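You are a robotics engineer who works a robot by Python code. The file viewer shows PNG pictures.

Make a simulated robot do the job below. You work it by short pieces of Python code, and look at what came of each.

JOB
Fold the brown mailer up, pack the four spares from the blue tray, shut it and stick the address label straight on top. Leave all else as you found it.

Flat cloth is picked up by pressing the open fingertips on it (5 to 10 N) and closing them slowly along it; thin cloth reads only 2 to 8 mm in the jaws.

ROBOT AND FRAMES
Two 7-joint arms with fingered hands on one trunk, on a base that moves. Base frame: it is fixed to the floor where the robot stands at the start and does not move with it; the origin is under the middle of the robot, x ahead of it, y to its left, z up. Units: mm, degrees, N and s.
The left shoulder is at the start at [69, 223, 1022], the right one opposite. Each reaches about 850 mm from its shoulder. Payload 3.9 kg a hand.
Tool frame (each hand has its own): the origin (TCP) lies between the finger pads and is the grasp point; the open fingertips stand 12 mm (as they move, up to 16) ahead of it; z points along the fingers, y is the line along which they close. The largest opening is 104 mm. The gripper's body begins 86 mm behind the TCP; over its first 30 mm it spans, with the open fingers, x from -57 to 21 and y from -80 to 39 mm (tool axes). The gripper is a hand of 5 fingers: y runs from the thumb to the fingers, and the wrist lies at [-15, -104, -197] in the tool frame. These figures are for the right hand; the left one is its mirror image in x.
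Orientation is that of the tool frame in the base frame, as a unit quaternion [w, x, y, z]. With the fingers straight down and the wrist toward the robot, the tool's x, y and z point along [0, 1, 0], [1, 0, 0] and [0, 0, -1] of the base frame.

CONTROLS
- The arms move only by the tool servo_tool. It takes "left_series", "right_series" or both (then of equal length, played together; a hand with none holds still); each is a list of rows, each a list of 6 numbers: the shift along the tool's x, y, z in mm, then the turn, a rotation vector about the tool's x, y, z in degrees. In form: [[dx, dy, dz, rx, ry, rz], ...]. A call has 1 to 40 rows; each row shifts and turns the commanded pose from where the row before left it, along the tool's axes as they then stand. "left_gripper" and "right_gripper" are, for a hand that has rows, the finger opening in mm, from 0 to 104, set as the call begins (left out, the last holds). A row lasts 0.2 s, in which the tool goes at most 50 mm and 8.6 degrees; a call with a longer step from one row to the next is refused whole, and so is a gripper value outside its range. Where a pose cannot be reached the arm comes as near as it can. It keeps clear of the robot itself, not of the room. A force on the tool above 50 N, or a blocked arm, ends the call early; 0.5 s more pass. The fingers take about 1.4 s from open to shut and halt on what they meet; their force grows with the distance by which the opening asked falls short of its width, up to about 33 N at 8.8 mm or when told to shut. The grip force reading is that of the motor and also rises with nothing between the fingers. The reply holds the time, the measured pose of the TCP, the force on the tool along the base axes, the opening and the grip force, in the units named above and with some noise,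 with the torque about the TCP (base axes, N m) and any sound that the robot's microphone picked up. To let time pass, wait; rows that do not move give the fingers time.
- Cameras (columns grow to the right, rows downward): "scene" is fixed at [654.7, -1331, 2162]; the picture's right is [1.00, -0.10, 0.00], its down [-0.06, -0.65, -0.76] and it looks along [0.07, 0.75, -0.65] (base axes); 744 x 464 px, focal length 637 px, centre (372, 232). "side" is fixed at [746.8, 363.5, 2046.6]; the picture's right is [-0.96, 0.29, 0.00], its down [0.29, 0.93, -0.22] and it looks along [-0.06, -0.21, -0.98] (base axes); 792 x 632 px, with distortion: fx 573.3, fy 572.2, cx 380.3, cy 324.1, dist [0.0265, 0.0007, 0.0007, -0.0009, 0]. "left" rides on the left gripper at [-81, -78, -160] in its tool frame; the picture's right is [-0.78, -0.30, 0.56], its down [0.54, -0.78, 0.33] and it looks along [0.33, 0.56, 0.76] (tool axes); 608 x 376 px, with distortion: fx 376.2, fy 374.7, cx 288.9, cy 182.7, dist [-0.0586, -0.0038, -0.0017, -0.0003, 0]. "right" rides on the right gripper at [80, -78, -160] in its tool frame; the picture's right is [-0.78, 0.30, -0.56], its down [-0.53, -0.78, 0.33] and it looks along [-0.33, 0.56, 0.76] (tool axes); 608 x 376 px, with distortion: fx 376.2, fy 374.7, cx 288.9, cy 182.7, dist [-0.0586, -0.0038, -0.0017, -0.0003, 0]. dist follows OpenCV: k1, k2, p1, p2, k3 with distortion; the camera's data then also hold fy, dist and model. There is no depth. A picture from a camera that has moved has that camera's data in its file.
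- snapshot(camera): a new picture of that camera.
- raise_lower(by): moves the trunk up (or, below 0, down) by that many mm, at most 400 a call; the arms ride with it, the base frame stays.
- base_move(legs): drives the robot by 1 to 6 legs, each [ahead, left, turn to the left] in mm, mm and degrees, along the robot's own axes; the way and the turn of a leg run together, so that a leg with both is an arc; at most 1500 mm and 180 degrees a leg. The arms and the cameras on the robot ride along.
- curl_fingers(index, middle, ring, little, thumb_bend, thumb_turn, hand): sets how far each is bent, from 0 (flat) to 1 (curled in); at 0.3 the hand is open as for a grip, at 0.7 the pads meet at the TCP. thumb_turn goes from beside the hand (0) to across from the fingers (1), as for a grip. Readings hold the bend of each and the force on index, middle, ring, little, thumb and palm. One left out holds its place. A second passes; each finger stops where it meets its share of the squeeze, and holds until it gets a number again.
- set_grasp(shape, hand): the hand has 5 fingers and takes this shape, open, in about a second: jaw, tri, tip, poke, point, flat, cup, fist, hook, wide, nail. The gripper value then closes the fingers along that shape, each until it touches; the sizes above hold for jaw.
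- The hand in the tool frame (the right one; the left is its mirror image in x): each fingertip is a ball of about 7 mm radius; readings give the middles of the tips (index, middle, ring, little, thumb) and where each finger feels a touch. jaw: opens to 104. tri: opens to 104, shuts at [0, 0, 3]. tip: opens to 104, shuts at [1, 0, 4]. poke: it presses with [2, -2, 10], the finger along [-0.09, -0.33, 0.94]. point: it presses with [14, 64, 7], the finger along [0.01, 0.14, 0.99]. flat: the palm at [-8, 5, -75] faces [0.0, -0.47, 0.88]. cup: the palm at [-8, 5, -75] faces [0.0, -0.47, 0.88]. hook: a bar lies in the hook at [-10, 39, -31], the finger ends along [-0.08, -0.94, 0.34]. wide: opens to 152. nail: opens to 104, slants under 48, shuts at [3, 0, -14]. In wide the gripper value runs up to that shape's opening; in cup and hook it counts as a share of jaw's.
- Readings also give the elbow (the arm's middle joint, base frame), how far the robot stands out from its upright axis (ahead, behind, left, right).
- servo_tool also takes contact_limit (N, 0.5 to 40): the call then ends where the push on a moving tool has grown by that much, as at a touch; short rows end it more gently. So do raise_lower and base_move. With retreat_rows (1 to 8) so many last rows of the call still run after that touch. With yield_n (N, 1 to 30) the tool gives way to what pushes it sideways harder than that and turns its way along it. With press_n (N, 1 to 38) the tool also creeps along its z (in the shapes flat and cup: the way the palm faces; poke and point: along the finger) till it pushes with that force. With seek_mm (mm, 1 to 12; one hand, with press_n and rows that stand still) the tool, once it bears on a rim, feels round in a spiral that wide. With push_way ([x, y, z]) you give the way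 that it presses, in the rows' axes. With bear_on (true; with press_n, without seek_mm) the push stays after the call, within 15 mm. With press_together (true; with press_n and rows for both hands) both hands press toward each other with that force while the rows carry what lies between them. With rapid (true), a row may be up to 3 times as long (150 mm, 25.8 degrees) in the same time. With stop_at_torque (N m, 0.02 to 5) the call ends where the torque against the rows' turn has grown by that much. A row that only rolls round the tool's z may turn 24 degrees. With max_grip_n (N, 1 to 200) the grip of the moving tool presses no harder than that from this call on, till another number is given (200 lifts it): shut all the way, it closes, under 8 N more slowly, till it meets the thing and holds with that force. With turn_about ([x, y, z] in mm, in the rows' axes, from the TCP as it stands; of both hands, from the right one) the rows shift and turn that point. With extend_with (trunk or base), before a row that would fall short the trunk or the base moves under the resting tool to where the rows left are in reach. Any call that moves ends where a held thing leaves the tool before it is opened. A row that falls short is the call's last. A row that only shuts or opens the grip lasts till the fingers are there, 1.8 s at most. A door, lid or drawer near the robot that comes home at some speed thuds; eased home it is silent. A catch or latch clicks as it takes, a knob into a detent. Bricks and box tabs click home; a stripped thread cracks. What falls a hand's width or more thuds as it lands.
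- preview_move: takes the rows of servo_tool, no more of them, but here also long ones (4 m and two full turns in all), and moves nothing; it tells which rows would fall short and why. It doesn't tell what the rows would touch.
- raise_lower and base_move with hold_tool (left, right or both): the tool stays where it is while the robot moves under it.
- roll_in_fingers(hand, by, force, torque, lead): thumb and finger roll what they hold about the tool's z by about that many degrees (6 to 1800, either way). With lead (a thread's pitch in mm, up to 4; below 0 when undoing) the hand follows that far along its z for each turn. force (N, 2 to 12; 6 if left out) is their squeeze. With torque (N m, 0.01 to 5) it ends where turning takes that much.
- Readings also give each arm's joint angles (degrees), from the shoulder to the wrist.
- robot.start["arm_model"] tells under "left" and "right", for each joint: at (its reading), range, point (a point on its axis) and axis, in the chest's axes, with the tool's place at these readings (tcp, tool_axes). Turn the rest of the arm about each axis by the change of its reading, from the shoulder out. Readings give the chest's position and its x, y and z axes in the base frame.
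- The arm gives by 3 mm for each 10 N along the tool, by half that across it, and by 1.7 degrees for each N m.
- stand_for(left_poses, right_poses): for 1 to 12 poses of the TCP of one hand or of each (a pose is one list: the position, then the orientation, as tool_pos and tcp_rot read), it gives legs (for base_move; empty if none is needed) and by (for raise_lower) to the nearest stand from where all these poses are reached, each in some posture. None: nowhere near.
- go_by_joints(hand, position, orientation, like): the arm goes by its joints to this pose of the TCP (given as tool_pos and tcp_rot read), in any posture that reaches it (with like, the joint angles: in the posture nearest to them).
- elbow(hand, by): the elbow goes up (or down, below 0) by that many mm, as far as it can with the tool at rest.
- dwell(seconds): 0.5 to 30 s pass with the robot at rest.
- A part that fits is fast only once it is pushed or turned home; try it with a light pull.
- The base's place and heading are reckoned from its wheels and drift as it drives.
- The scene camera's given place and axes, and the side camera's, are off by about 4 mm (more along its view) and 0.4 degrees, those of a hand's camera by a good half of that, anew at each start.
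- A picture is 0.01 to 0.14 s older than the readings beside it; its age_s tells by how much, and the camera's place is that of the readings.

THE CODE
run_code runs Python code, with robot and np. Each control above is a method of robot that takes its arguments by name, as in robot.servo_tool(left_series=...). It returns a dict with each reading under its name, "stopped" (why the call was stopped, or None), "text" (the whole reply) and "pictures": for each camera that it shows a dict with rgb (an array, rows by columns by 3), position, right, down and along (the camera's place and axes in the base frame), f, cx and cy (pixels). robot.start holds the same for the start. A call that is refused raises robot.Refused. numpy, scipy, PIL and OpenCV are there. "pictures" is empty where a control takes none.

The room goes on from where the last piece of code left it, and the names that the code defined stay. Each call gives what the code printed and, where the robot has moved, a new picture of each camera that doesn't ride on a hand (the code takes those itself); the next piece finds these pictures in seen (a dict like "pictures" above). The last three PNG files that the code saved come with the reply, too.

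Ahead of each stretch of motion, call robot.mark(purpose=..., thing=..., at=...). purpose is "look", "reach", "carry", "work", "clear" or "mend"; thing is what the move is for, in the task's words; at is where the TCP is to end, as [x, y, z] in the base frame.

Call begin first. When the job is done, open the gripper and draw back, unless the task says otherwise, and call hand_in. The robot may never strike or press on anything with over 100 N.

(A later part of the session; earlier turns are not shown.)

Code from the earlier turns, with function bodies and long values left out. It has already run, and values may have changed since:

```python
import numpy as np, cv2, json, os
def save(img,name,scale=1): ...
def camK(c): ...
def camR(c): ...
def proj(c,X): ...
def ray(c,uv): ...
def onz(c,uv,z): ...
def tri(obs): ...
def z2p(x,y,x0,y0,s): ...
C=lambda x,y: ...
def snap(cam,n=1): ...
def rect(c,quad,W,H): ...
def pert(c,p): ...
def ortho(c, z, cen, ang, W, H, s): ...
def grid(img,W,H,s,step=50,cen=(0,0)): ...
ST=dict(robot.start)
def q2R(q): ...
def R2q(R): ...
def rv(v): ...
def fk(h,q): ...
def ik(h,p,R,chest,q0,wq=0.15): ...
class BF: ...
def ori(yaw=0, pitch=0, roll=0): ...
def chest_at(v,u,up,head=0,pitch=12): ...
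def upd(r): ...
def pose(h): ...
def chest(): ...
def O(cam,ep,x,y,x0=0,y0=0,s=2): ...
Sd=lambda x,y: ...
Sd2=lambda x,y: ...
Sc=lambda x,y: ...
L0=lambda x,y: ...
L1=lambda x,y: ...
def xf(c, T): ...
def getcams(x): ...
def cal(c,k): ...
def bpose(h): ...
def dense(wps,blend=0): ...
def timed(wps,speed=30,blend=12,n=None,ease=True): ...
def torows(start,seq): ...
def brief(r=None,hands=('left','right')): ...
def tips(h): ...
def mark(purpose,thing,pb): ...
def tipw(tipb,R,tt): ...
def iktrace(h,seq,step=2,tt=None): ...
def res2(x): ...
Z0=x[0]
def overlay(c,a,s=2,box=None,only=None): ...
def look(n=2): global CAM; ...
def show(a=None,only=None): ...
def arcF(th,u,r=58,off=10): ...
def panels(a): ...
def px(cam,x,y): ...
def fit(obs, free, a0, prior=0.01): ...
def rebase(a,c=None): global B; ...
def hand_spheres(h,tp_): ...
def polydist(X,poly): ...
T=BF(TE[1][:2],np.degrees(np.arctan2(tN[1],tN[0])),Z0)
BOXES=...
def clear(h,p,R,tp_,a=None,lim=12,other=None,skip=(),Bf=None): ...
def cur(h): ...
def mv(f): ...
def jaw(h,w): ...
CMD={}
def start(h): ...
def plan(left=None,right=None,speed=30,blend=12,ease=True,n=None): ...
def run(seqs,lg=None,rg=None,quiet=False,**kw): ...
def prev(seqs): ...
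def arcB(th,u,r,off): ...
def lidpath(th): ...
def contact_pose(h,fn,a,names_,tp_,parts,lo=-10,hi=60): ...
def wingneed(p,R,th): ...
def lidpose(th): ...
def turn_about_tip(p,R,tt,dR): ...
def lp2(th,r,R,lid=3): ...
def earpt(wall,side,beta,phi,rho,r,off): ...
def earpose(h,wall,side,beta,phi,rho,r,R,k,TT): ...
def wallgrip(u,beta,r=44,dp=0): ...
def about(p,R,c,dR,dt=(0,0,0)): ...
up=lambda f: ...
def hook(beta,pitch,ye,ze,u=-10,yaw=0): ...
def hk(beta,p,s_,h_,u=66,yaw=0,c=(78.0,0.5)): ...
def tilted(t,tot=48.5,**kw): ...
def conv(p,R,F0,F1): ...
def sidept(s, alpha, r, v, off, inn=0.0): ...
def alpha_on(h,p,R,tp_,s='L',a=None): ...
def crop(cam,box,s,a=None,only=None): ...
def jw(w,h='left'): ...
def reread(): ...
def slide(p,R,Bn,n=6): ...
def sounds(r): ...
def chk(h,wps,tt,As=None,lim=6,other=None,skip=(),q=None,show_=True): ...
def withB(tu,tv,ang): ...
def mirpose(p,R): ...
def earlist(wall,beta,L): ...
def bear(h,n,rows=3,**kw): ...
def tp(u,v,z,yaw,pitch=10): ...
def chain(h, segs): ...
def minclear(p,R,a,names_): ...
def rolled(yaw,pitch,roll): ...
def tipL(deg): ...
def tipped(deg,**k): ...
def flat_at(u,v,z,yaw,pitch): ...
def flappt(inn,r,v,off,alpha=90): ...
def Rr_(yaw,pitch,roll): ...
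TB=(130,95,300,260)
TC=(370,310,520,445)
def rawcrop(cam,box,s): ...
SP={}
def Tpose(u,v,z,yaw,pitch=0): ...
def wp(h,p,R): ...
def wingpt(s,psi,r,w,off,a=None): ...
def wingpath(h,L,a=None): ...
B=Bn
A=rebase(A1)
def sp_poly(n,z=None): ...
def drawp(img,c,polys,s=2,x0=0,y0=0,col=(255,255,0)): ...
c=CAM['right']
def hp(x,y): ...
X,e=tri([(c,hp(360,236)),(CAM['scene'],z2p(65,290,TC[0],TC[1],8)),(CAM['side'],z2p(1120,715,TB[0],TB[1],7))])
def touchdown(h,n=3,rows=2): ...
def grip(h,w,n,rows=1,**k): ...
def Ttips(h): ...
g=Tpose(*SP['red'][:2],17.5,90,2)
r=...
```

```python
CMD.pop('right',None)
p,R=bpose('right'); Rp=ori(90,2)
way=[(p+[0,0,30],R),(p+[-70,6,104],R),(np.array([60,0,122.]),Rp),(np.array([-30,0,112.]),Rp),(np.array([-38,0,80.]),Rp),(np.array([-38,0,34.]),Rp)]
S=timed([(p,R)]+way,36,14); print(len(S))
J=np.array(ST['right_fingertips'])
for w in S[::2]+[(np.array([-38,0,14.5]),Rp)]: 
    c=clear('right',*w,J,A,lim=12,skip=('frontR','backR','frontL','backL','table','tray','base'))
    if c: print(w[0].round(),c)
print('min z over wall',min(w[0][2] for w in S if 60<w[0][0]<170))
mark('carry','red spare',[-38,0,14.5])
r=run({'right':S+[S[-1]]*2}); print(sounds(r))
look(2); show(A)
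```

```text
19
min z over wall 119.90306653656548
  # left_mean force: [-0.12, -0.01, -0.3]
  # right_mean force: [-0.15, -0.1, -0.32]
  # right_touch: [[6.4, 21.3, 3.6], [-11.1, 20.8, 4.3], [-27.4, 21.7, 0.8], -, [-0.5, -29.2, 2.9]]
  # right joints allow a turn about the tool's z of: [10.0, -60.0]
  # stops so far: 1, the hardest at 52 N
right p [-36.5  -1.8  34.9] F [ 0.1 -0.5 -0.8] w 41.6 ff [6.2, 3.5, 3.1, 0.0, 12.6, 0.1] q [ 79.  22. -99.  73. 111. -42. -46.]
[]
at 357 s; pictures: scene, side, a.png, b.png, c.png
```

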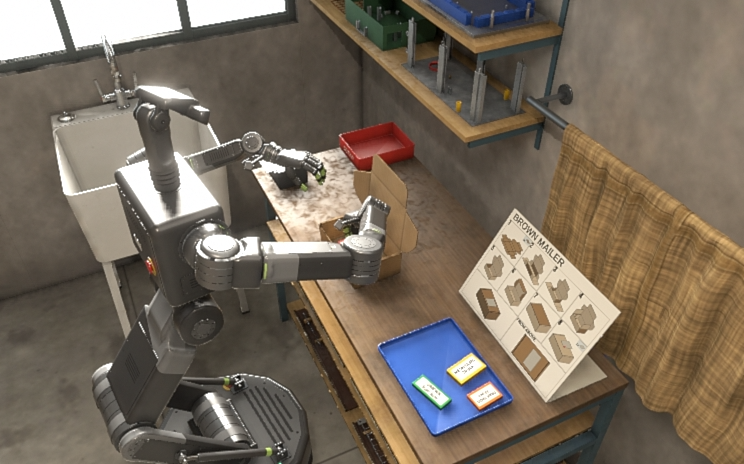

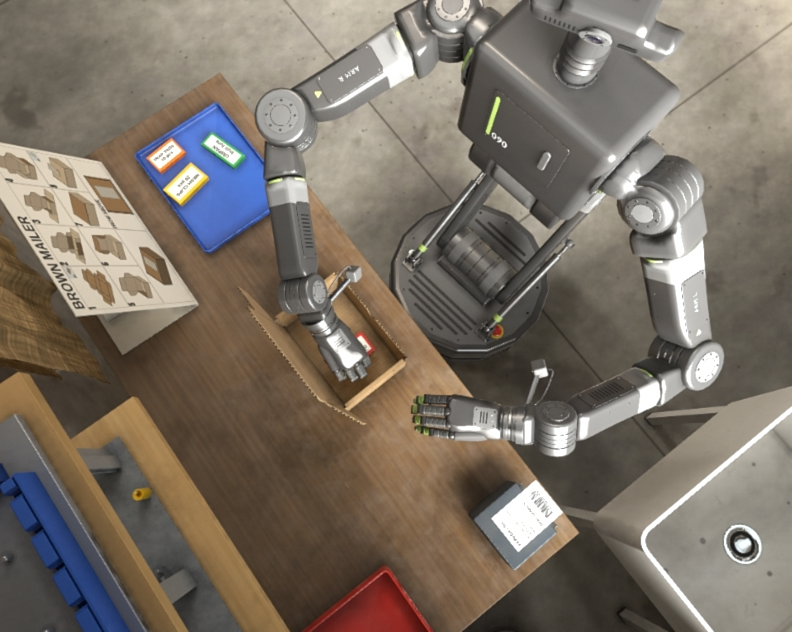

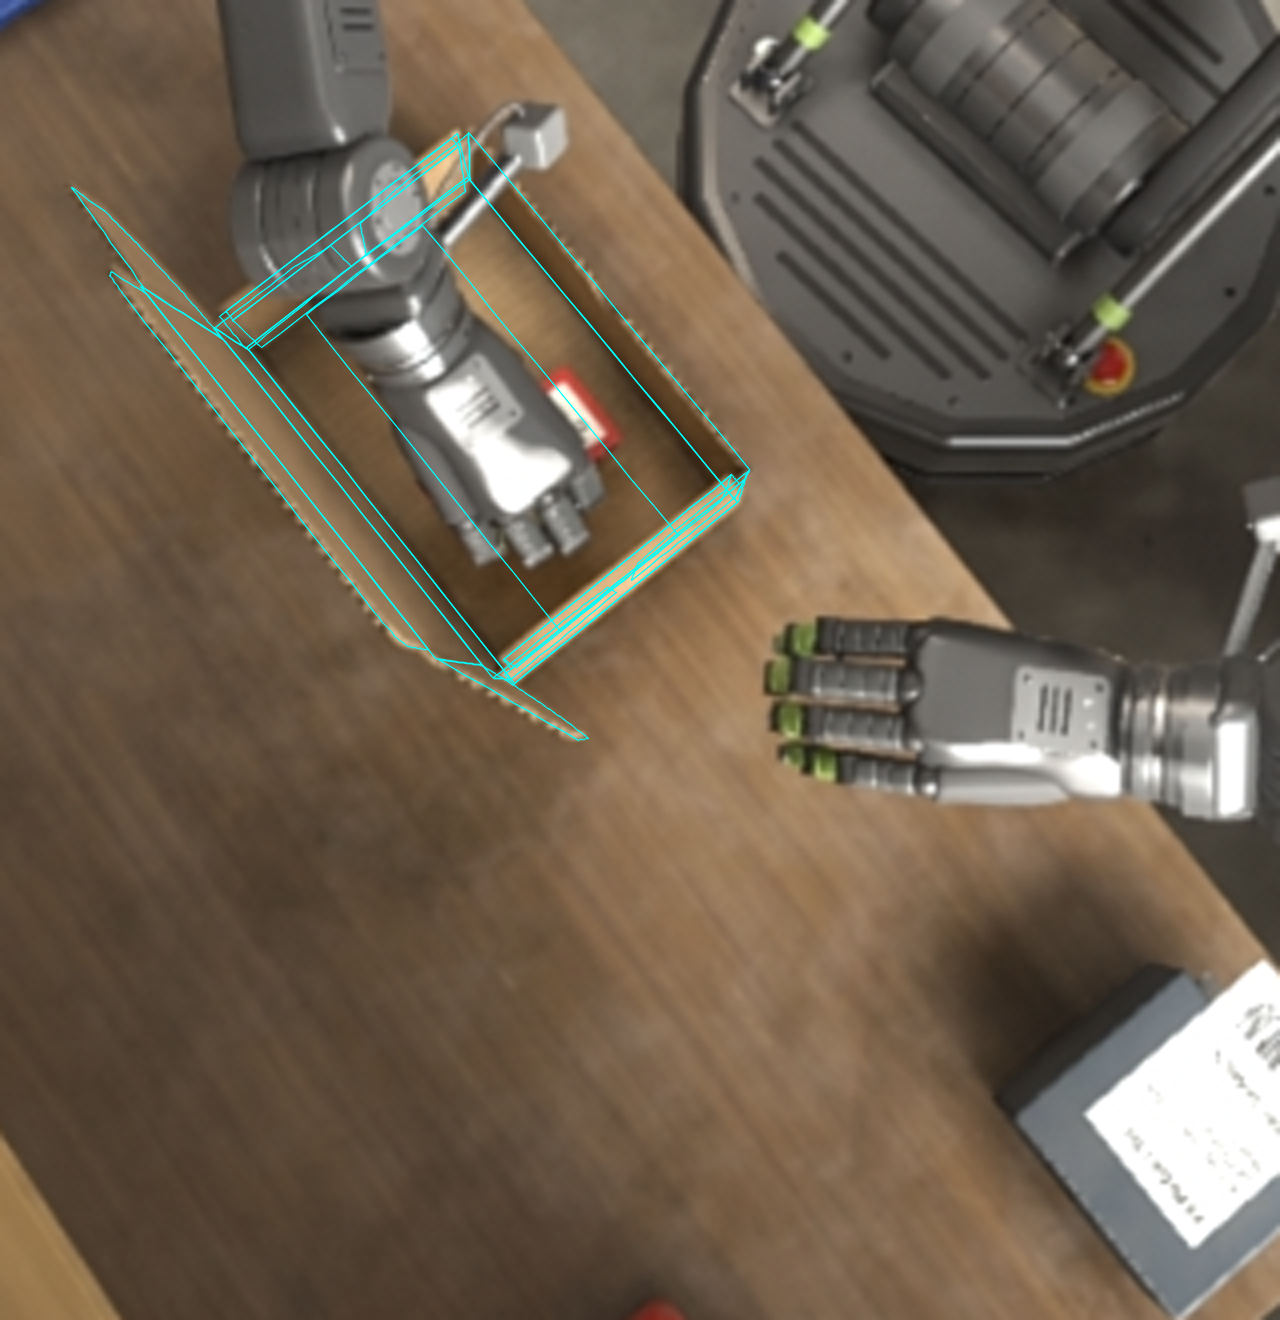

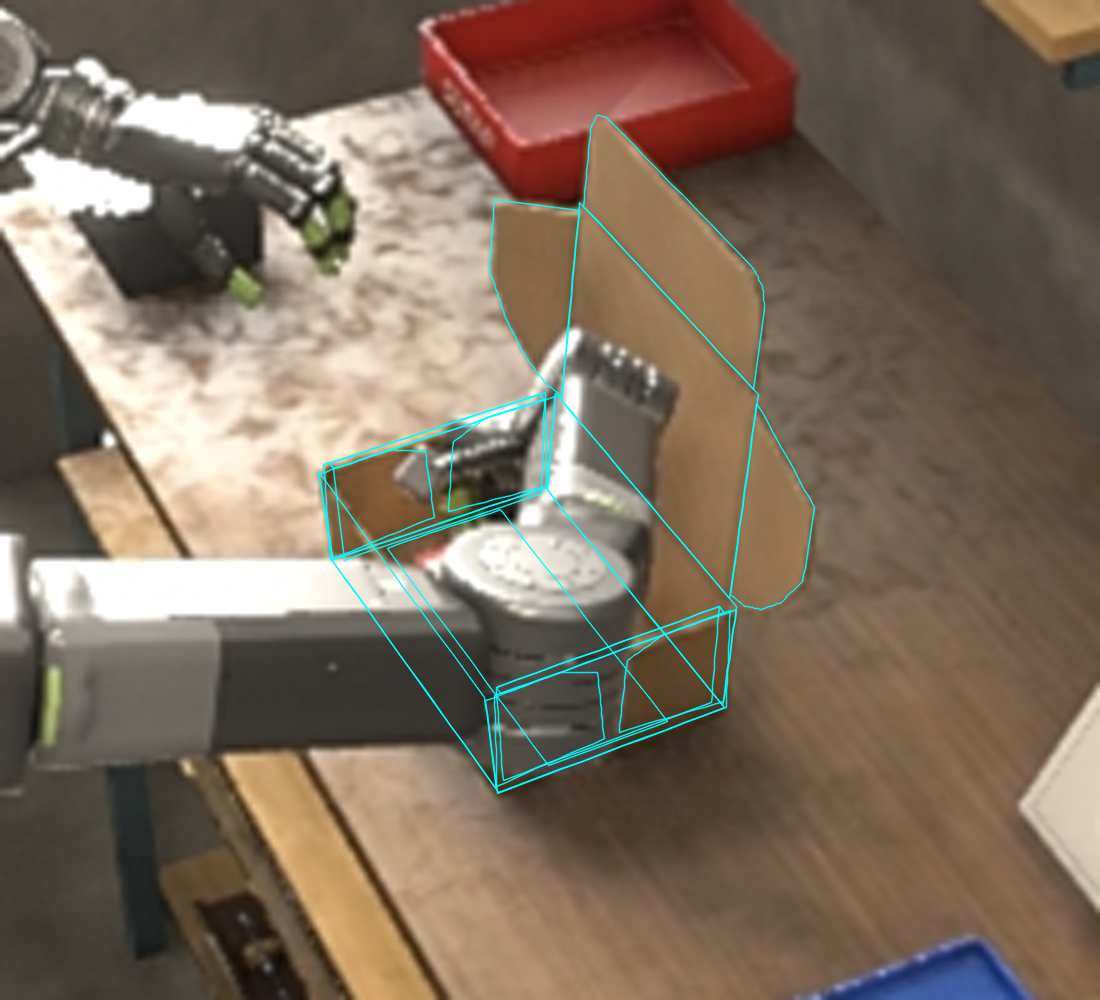

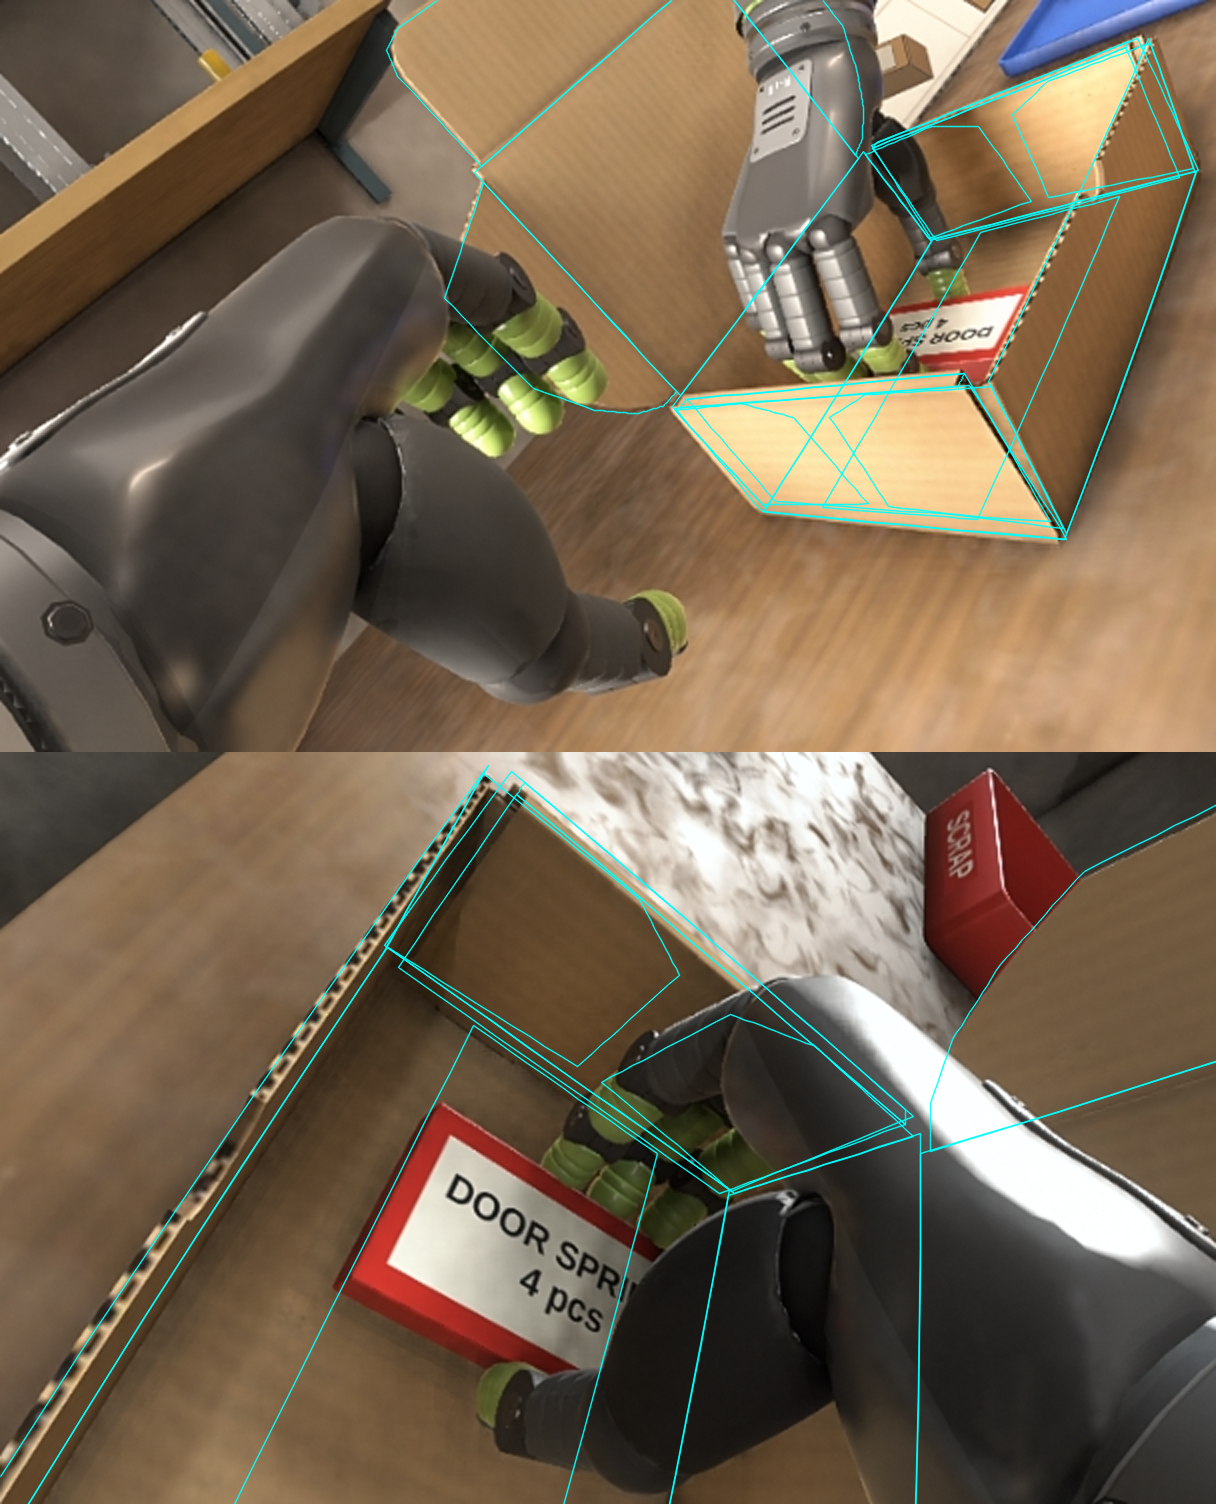

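```python
look(); show(A)
print(bpose('right')[0],bpose('left')[0])
```

```text
[-36.5  -1.8  34.9] [-226.9  -47.5  144.8]
at 357 s; pictures: a.png, b.png, c.png
```

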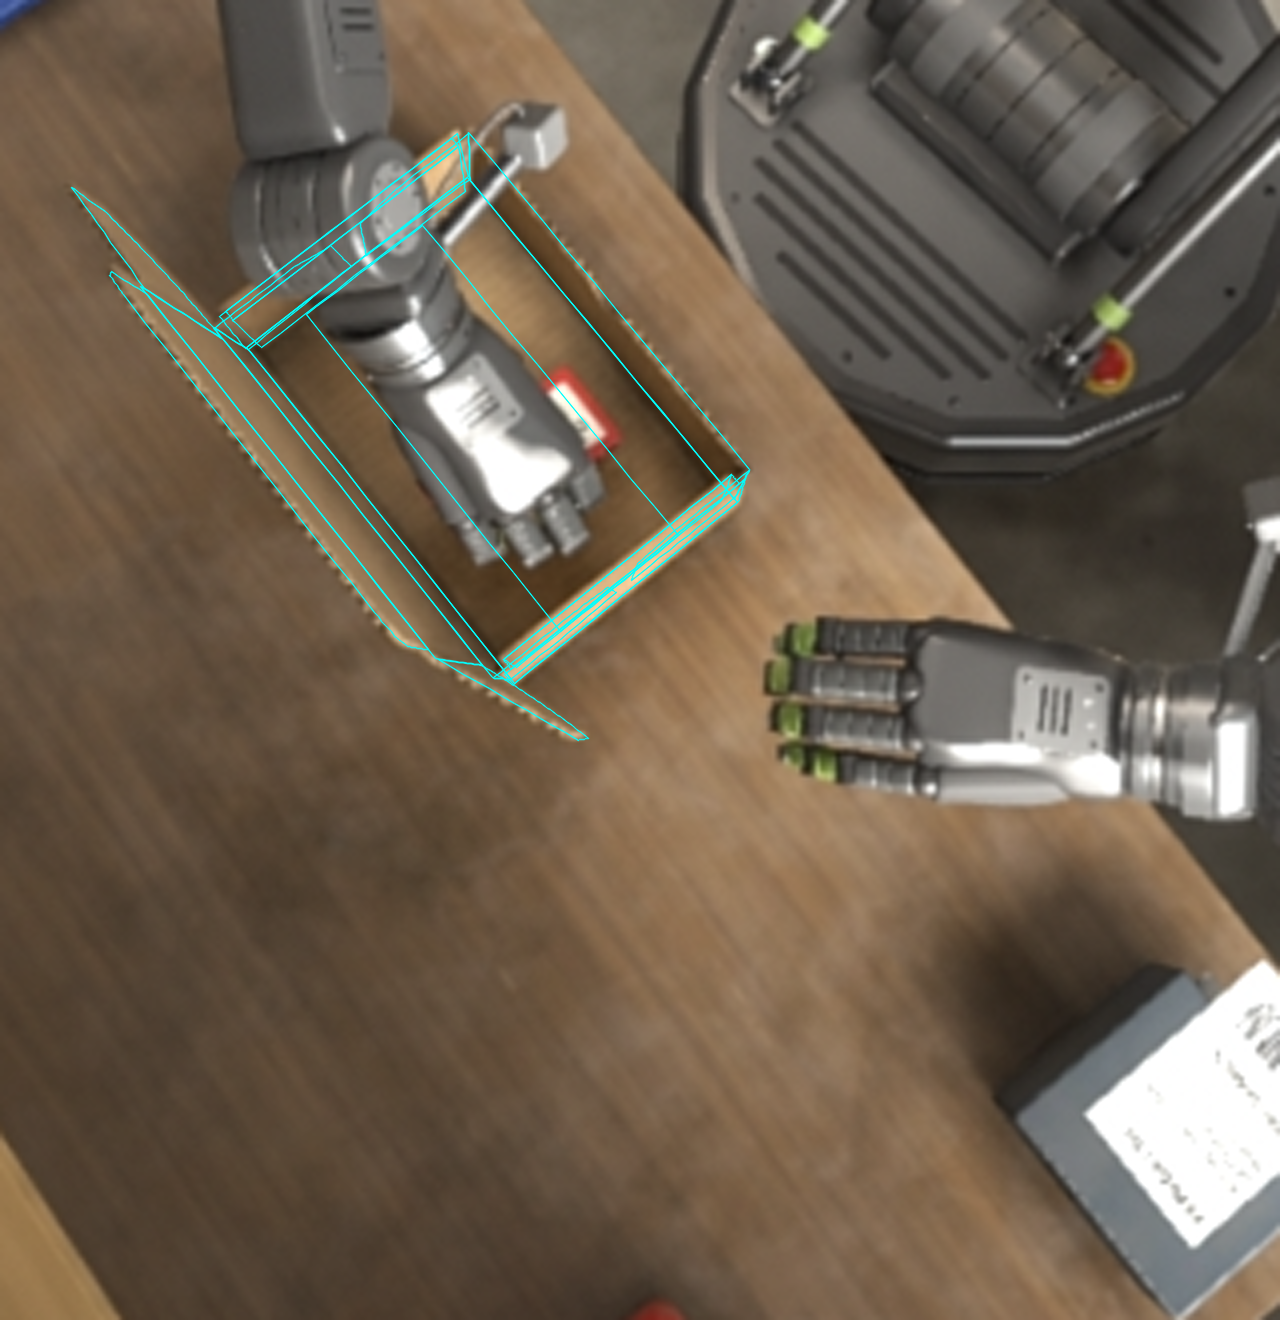

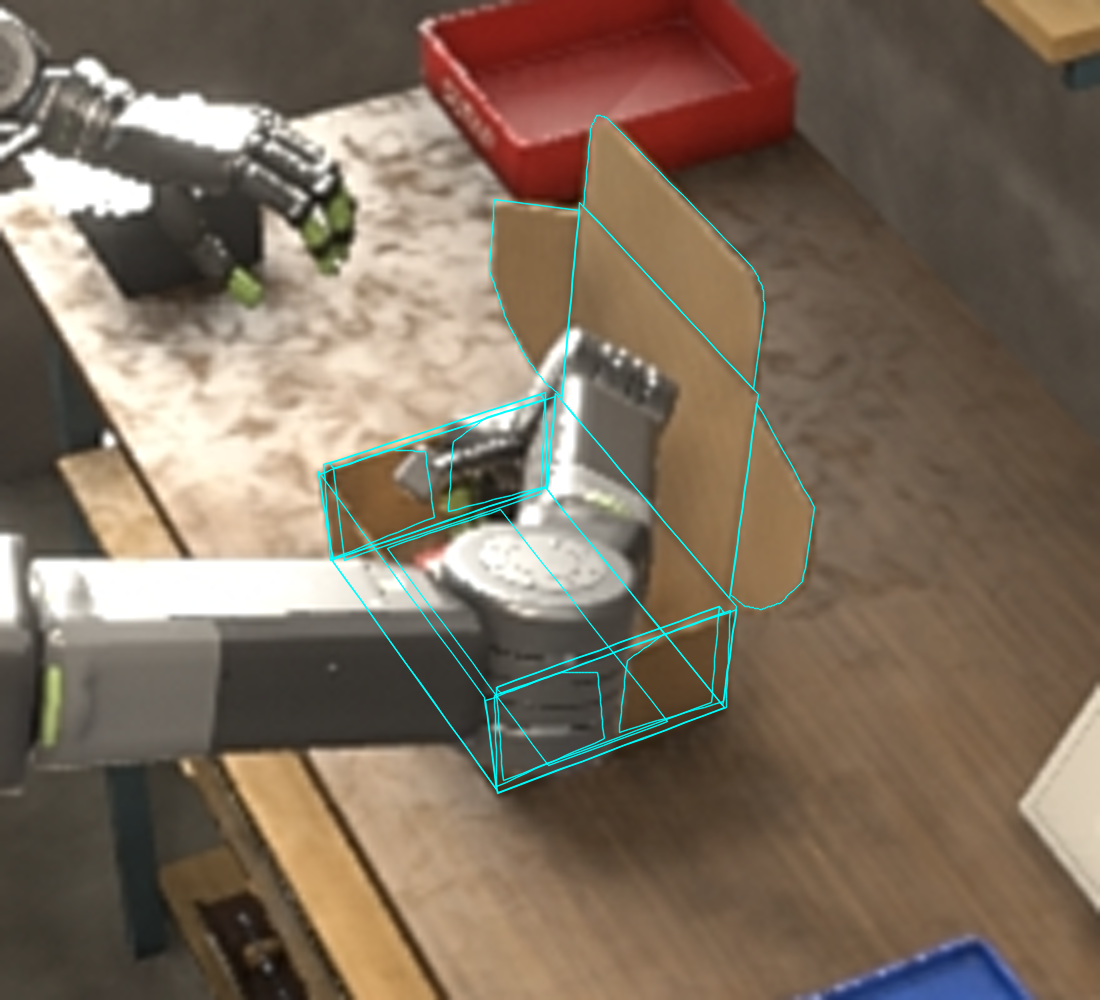

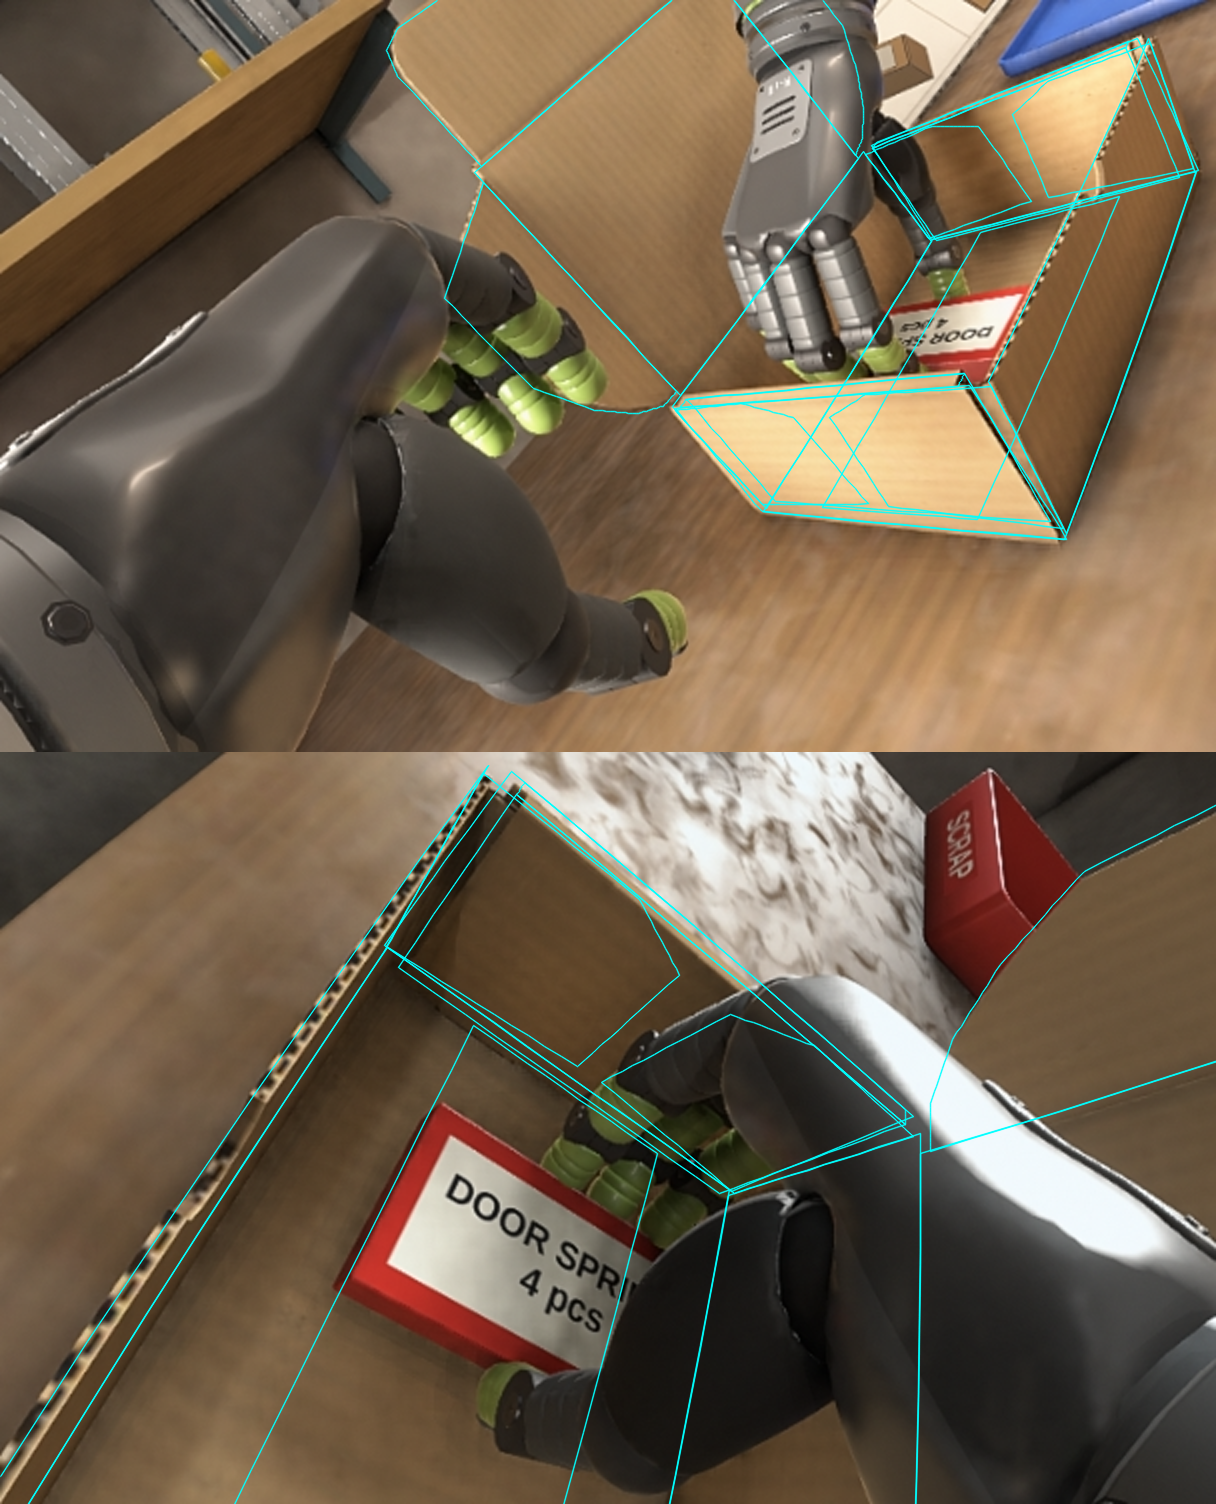

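```python
R0=ori(90,2)
for u in (-38,-42,-46):
    print(u,clear('right',np.array([u,0,14.3]),R0,jw(60,'right'),A,lim=14))
print(tips('right'))
print(jw(92,'right'))
for n in SP: print(n,T.l(sp_poly(n)).round(0).tolist())
print(BOXES)
img=rawcrop('side',TB,7); drawp(img,CAM['side'],[sp_poly(n) for n in ('orange','yellow','green')],7,TB[0],TB[1]); save(img,'a.png')
img=rawcrop('scene',TC,7); drawp(img,CAM['scene'],[sp_poly(n) for n in ('orange','yellow','green')],7,TC[0],TC[1]); save(img,'b.png')
```

```text
-38 {'thumb_tip/base': 1, 'index_tip/base': 2, 'middle_tip/base': 2, 'thumb_tip/table': 5, 'index_tip/table': 6, 'middle_tip/table': 6}
-42 {'thumb_tip/base': 1, 'index_tip/base': 2, 'middle_tip/base': 2, 'middle/inL': 5, 'thumb_tip/table': 5, 'index_tip/table': 6}
-46 {'thumb_tip/base': 1, 'middle/inL': 1, 'index_tip/base': 2, 'middle_tip/base': 2, 'middle/backL': 4, 'middle_tip/inL': 4}
[[-62.3  -7.3  32.1]
 [-62.1   9.6  32.6]
 [-61.7  26.   35.6]
 [-57.8  39.9  47.8]
 [ -2.8  -0.5  30.3]]
[[  5.5  53.2   3.2]
 [-11.2  54.2   4.3]
 [-27.5  55.7  -1.4]
 [-43.7  53.1 -17.1]
 [  2.8 -52.8   3.4]]
orange [[1180.0, 184.0, 12.0], [1170.0, 258.0, 12.0], [1219.0, 264.0, 12.0], [1229.0, 191.0, 12.0]]
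yellow [[1095.0, 177.0, 14.0], [1074.0, 263.0, 14.0], [1128.0, 276.0, 14.0], [1148.0, 189.0, 14.0]]
green [[1090.0, 79.0, 12.0], [1079.0, 116.0, 12.0], [1175.0, 144.0, 12.0], [1186.0, 108.0, 12.0]]
red [[994.0, 85.0, 15.0], [993.0, 186.0, 15.0], [1042.0, 186.0, 15.0], [1042.0, 85.0, 15.0]]
{'table': ([0, 0, -40], [1311, 580, -3]), 'disp': ([np.float64(42.7732381074636), np.float64(14.511828939342672), -3], [np.float64(164.82661122747425), np.float64(157.43947529697354), 74]), 'tray': ([940, 50, -3], [1243, 280, 12]), 'shelf': ([-100, 468, 345], [1000, 700, 390]), 'scrap': ([-10, 370, -3], [200, 600, 65])}
at 357 s; pictures: a.png, b.png
```

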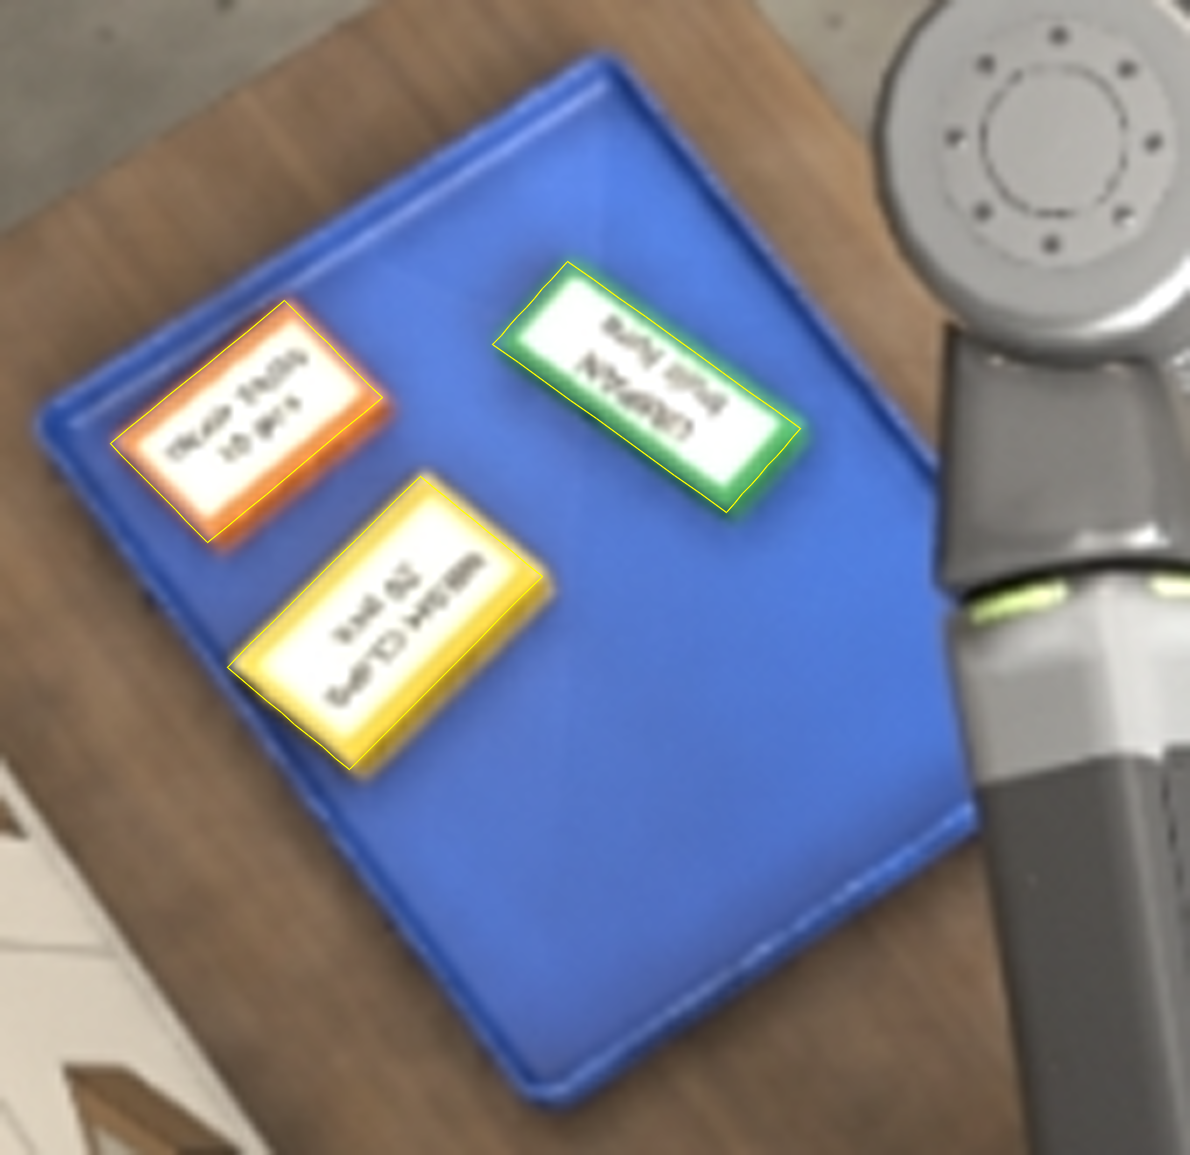

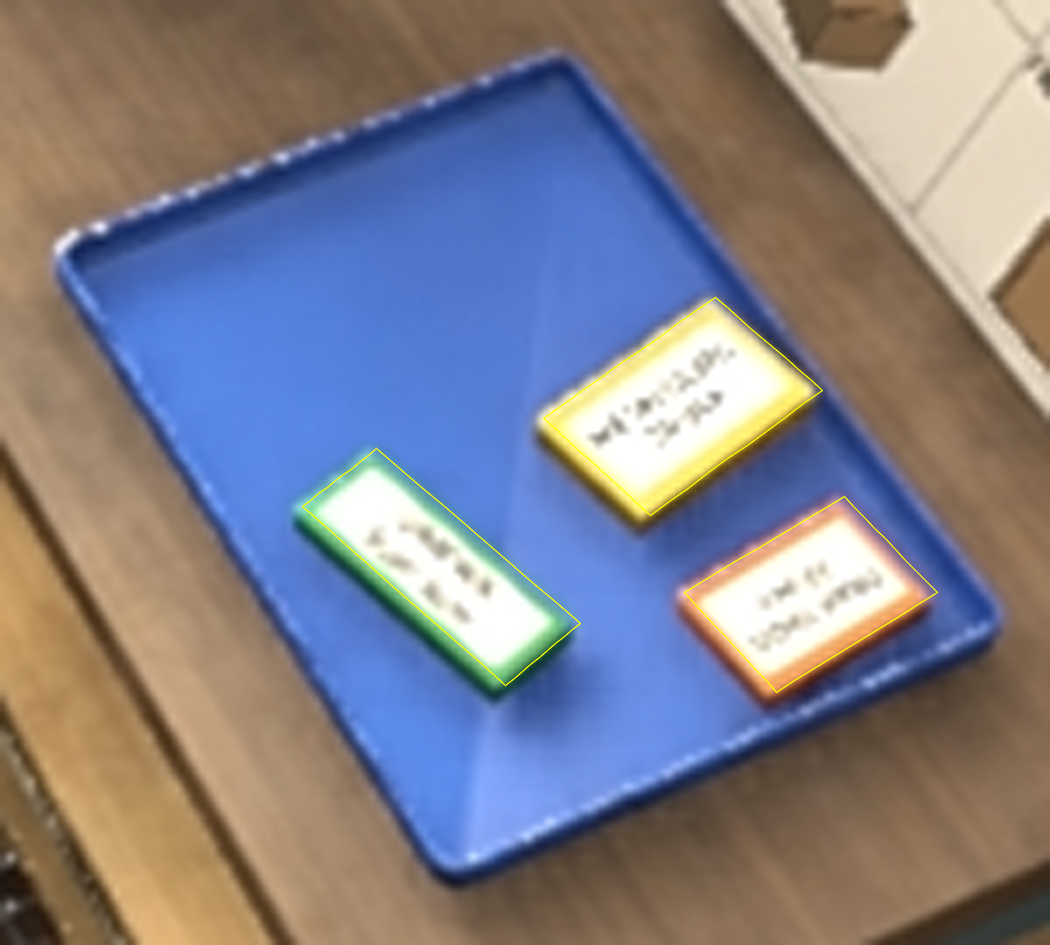

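```python
p=np.array([-39,0,14.3]); mark('carry','red spare',p)
r=run(plan(right=[(p,R0)],n=4))
mark('clear','red spare',p)
r=grip('right',58,200); brief(r,['right']); sounds(r)
print(tips('right'))
look(1); show(A)
```

```text
right off aim by [0.7 0.8 3.7]
  # right_touch: [[5.5, 21.4, 3.8], [-10.6, 21.3, 4.3], [-26.4, 19.0, -0.9], -, [-1.6, -28.9, 3.4]]
  # right joints allow a turn about the tool's z of: [10.0, -50.0]
  # stops so far: 1, the hardest at 52 N
right p [-38.3   0.8  18. ] F [0.  0.5 0.3] w 41.6 ff [6.5, 3.5, 2.2, 0.0, 12.2, 0.1] q [ 76.  20. -98.  70. 111. -42. -48.]
  # left_mean force: [0.03, -0.1, 0.06]
  # right_mean force: [0.0, -0.24, -0.23]
  # right joints allow a turn about the tool's z of: [10.0, -50.0]
  # stops so far: 1, the hardest at 52 N
right p [-38.3   0.9  18.3] F [0.4 0.5 0.3] w 58.0 ff [0.0, 0.1, 0.0, 0.1, 0.0, 0.1] q [ 77.  20. -98.  70. 111. -42. -48.]
[[-74.3  -5.4  15.8]
 [-74.   12.8  16.1]
 [-75.3  28.8  19.8]
 [-76.7  43.   32.6]
 [ -0.4   0.1  13. ]]
at 360 s; pictures: scene, side, a.png, b.png, c.png
```

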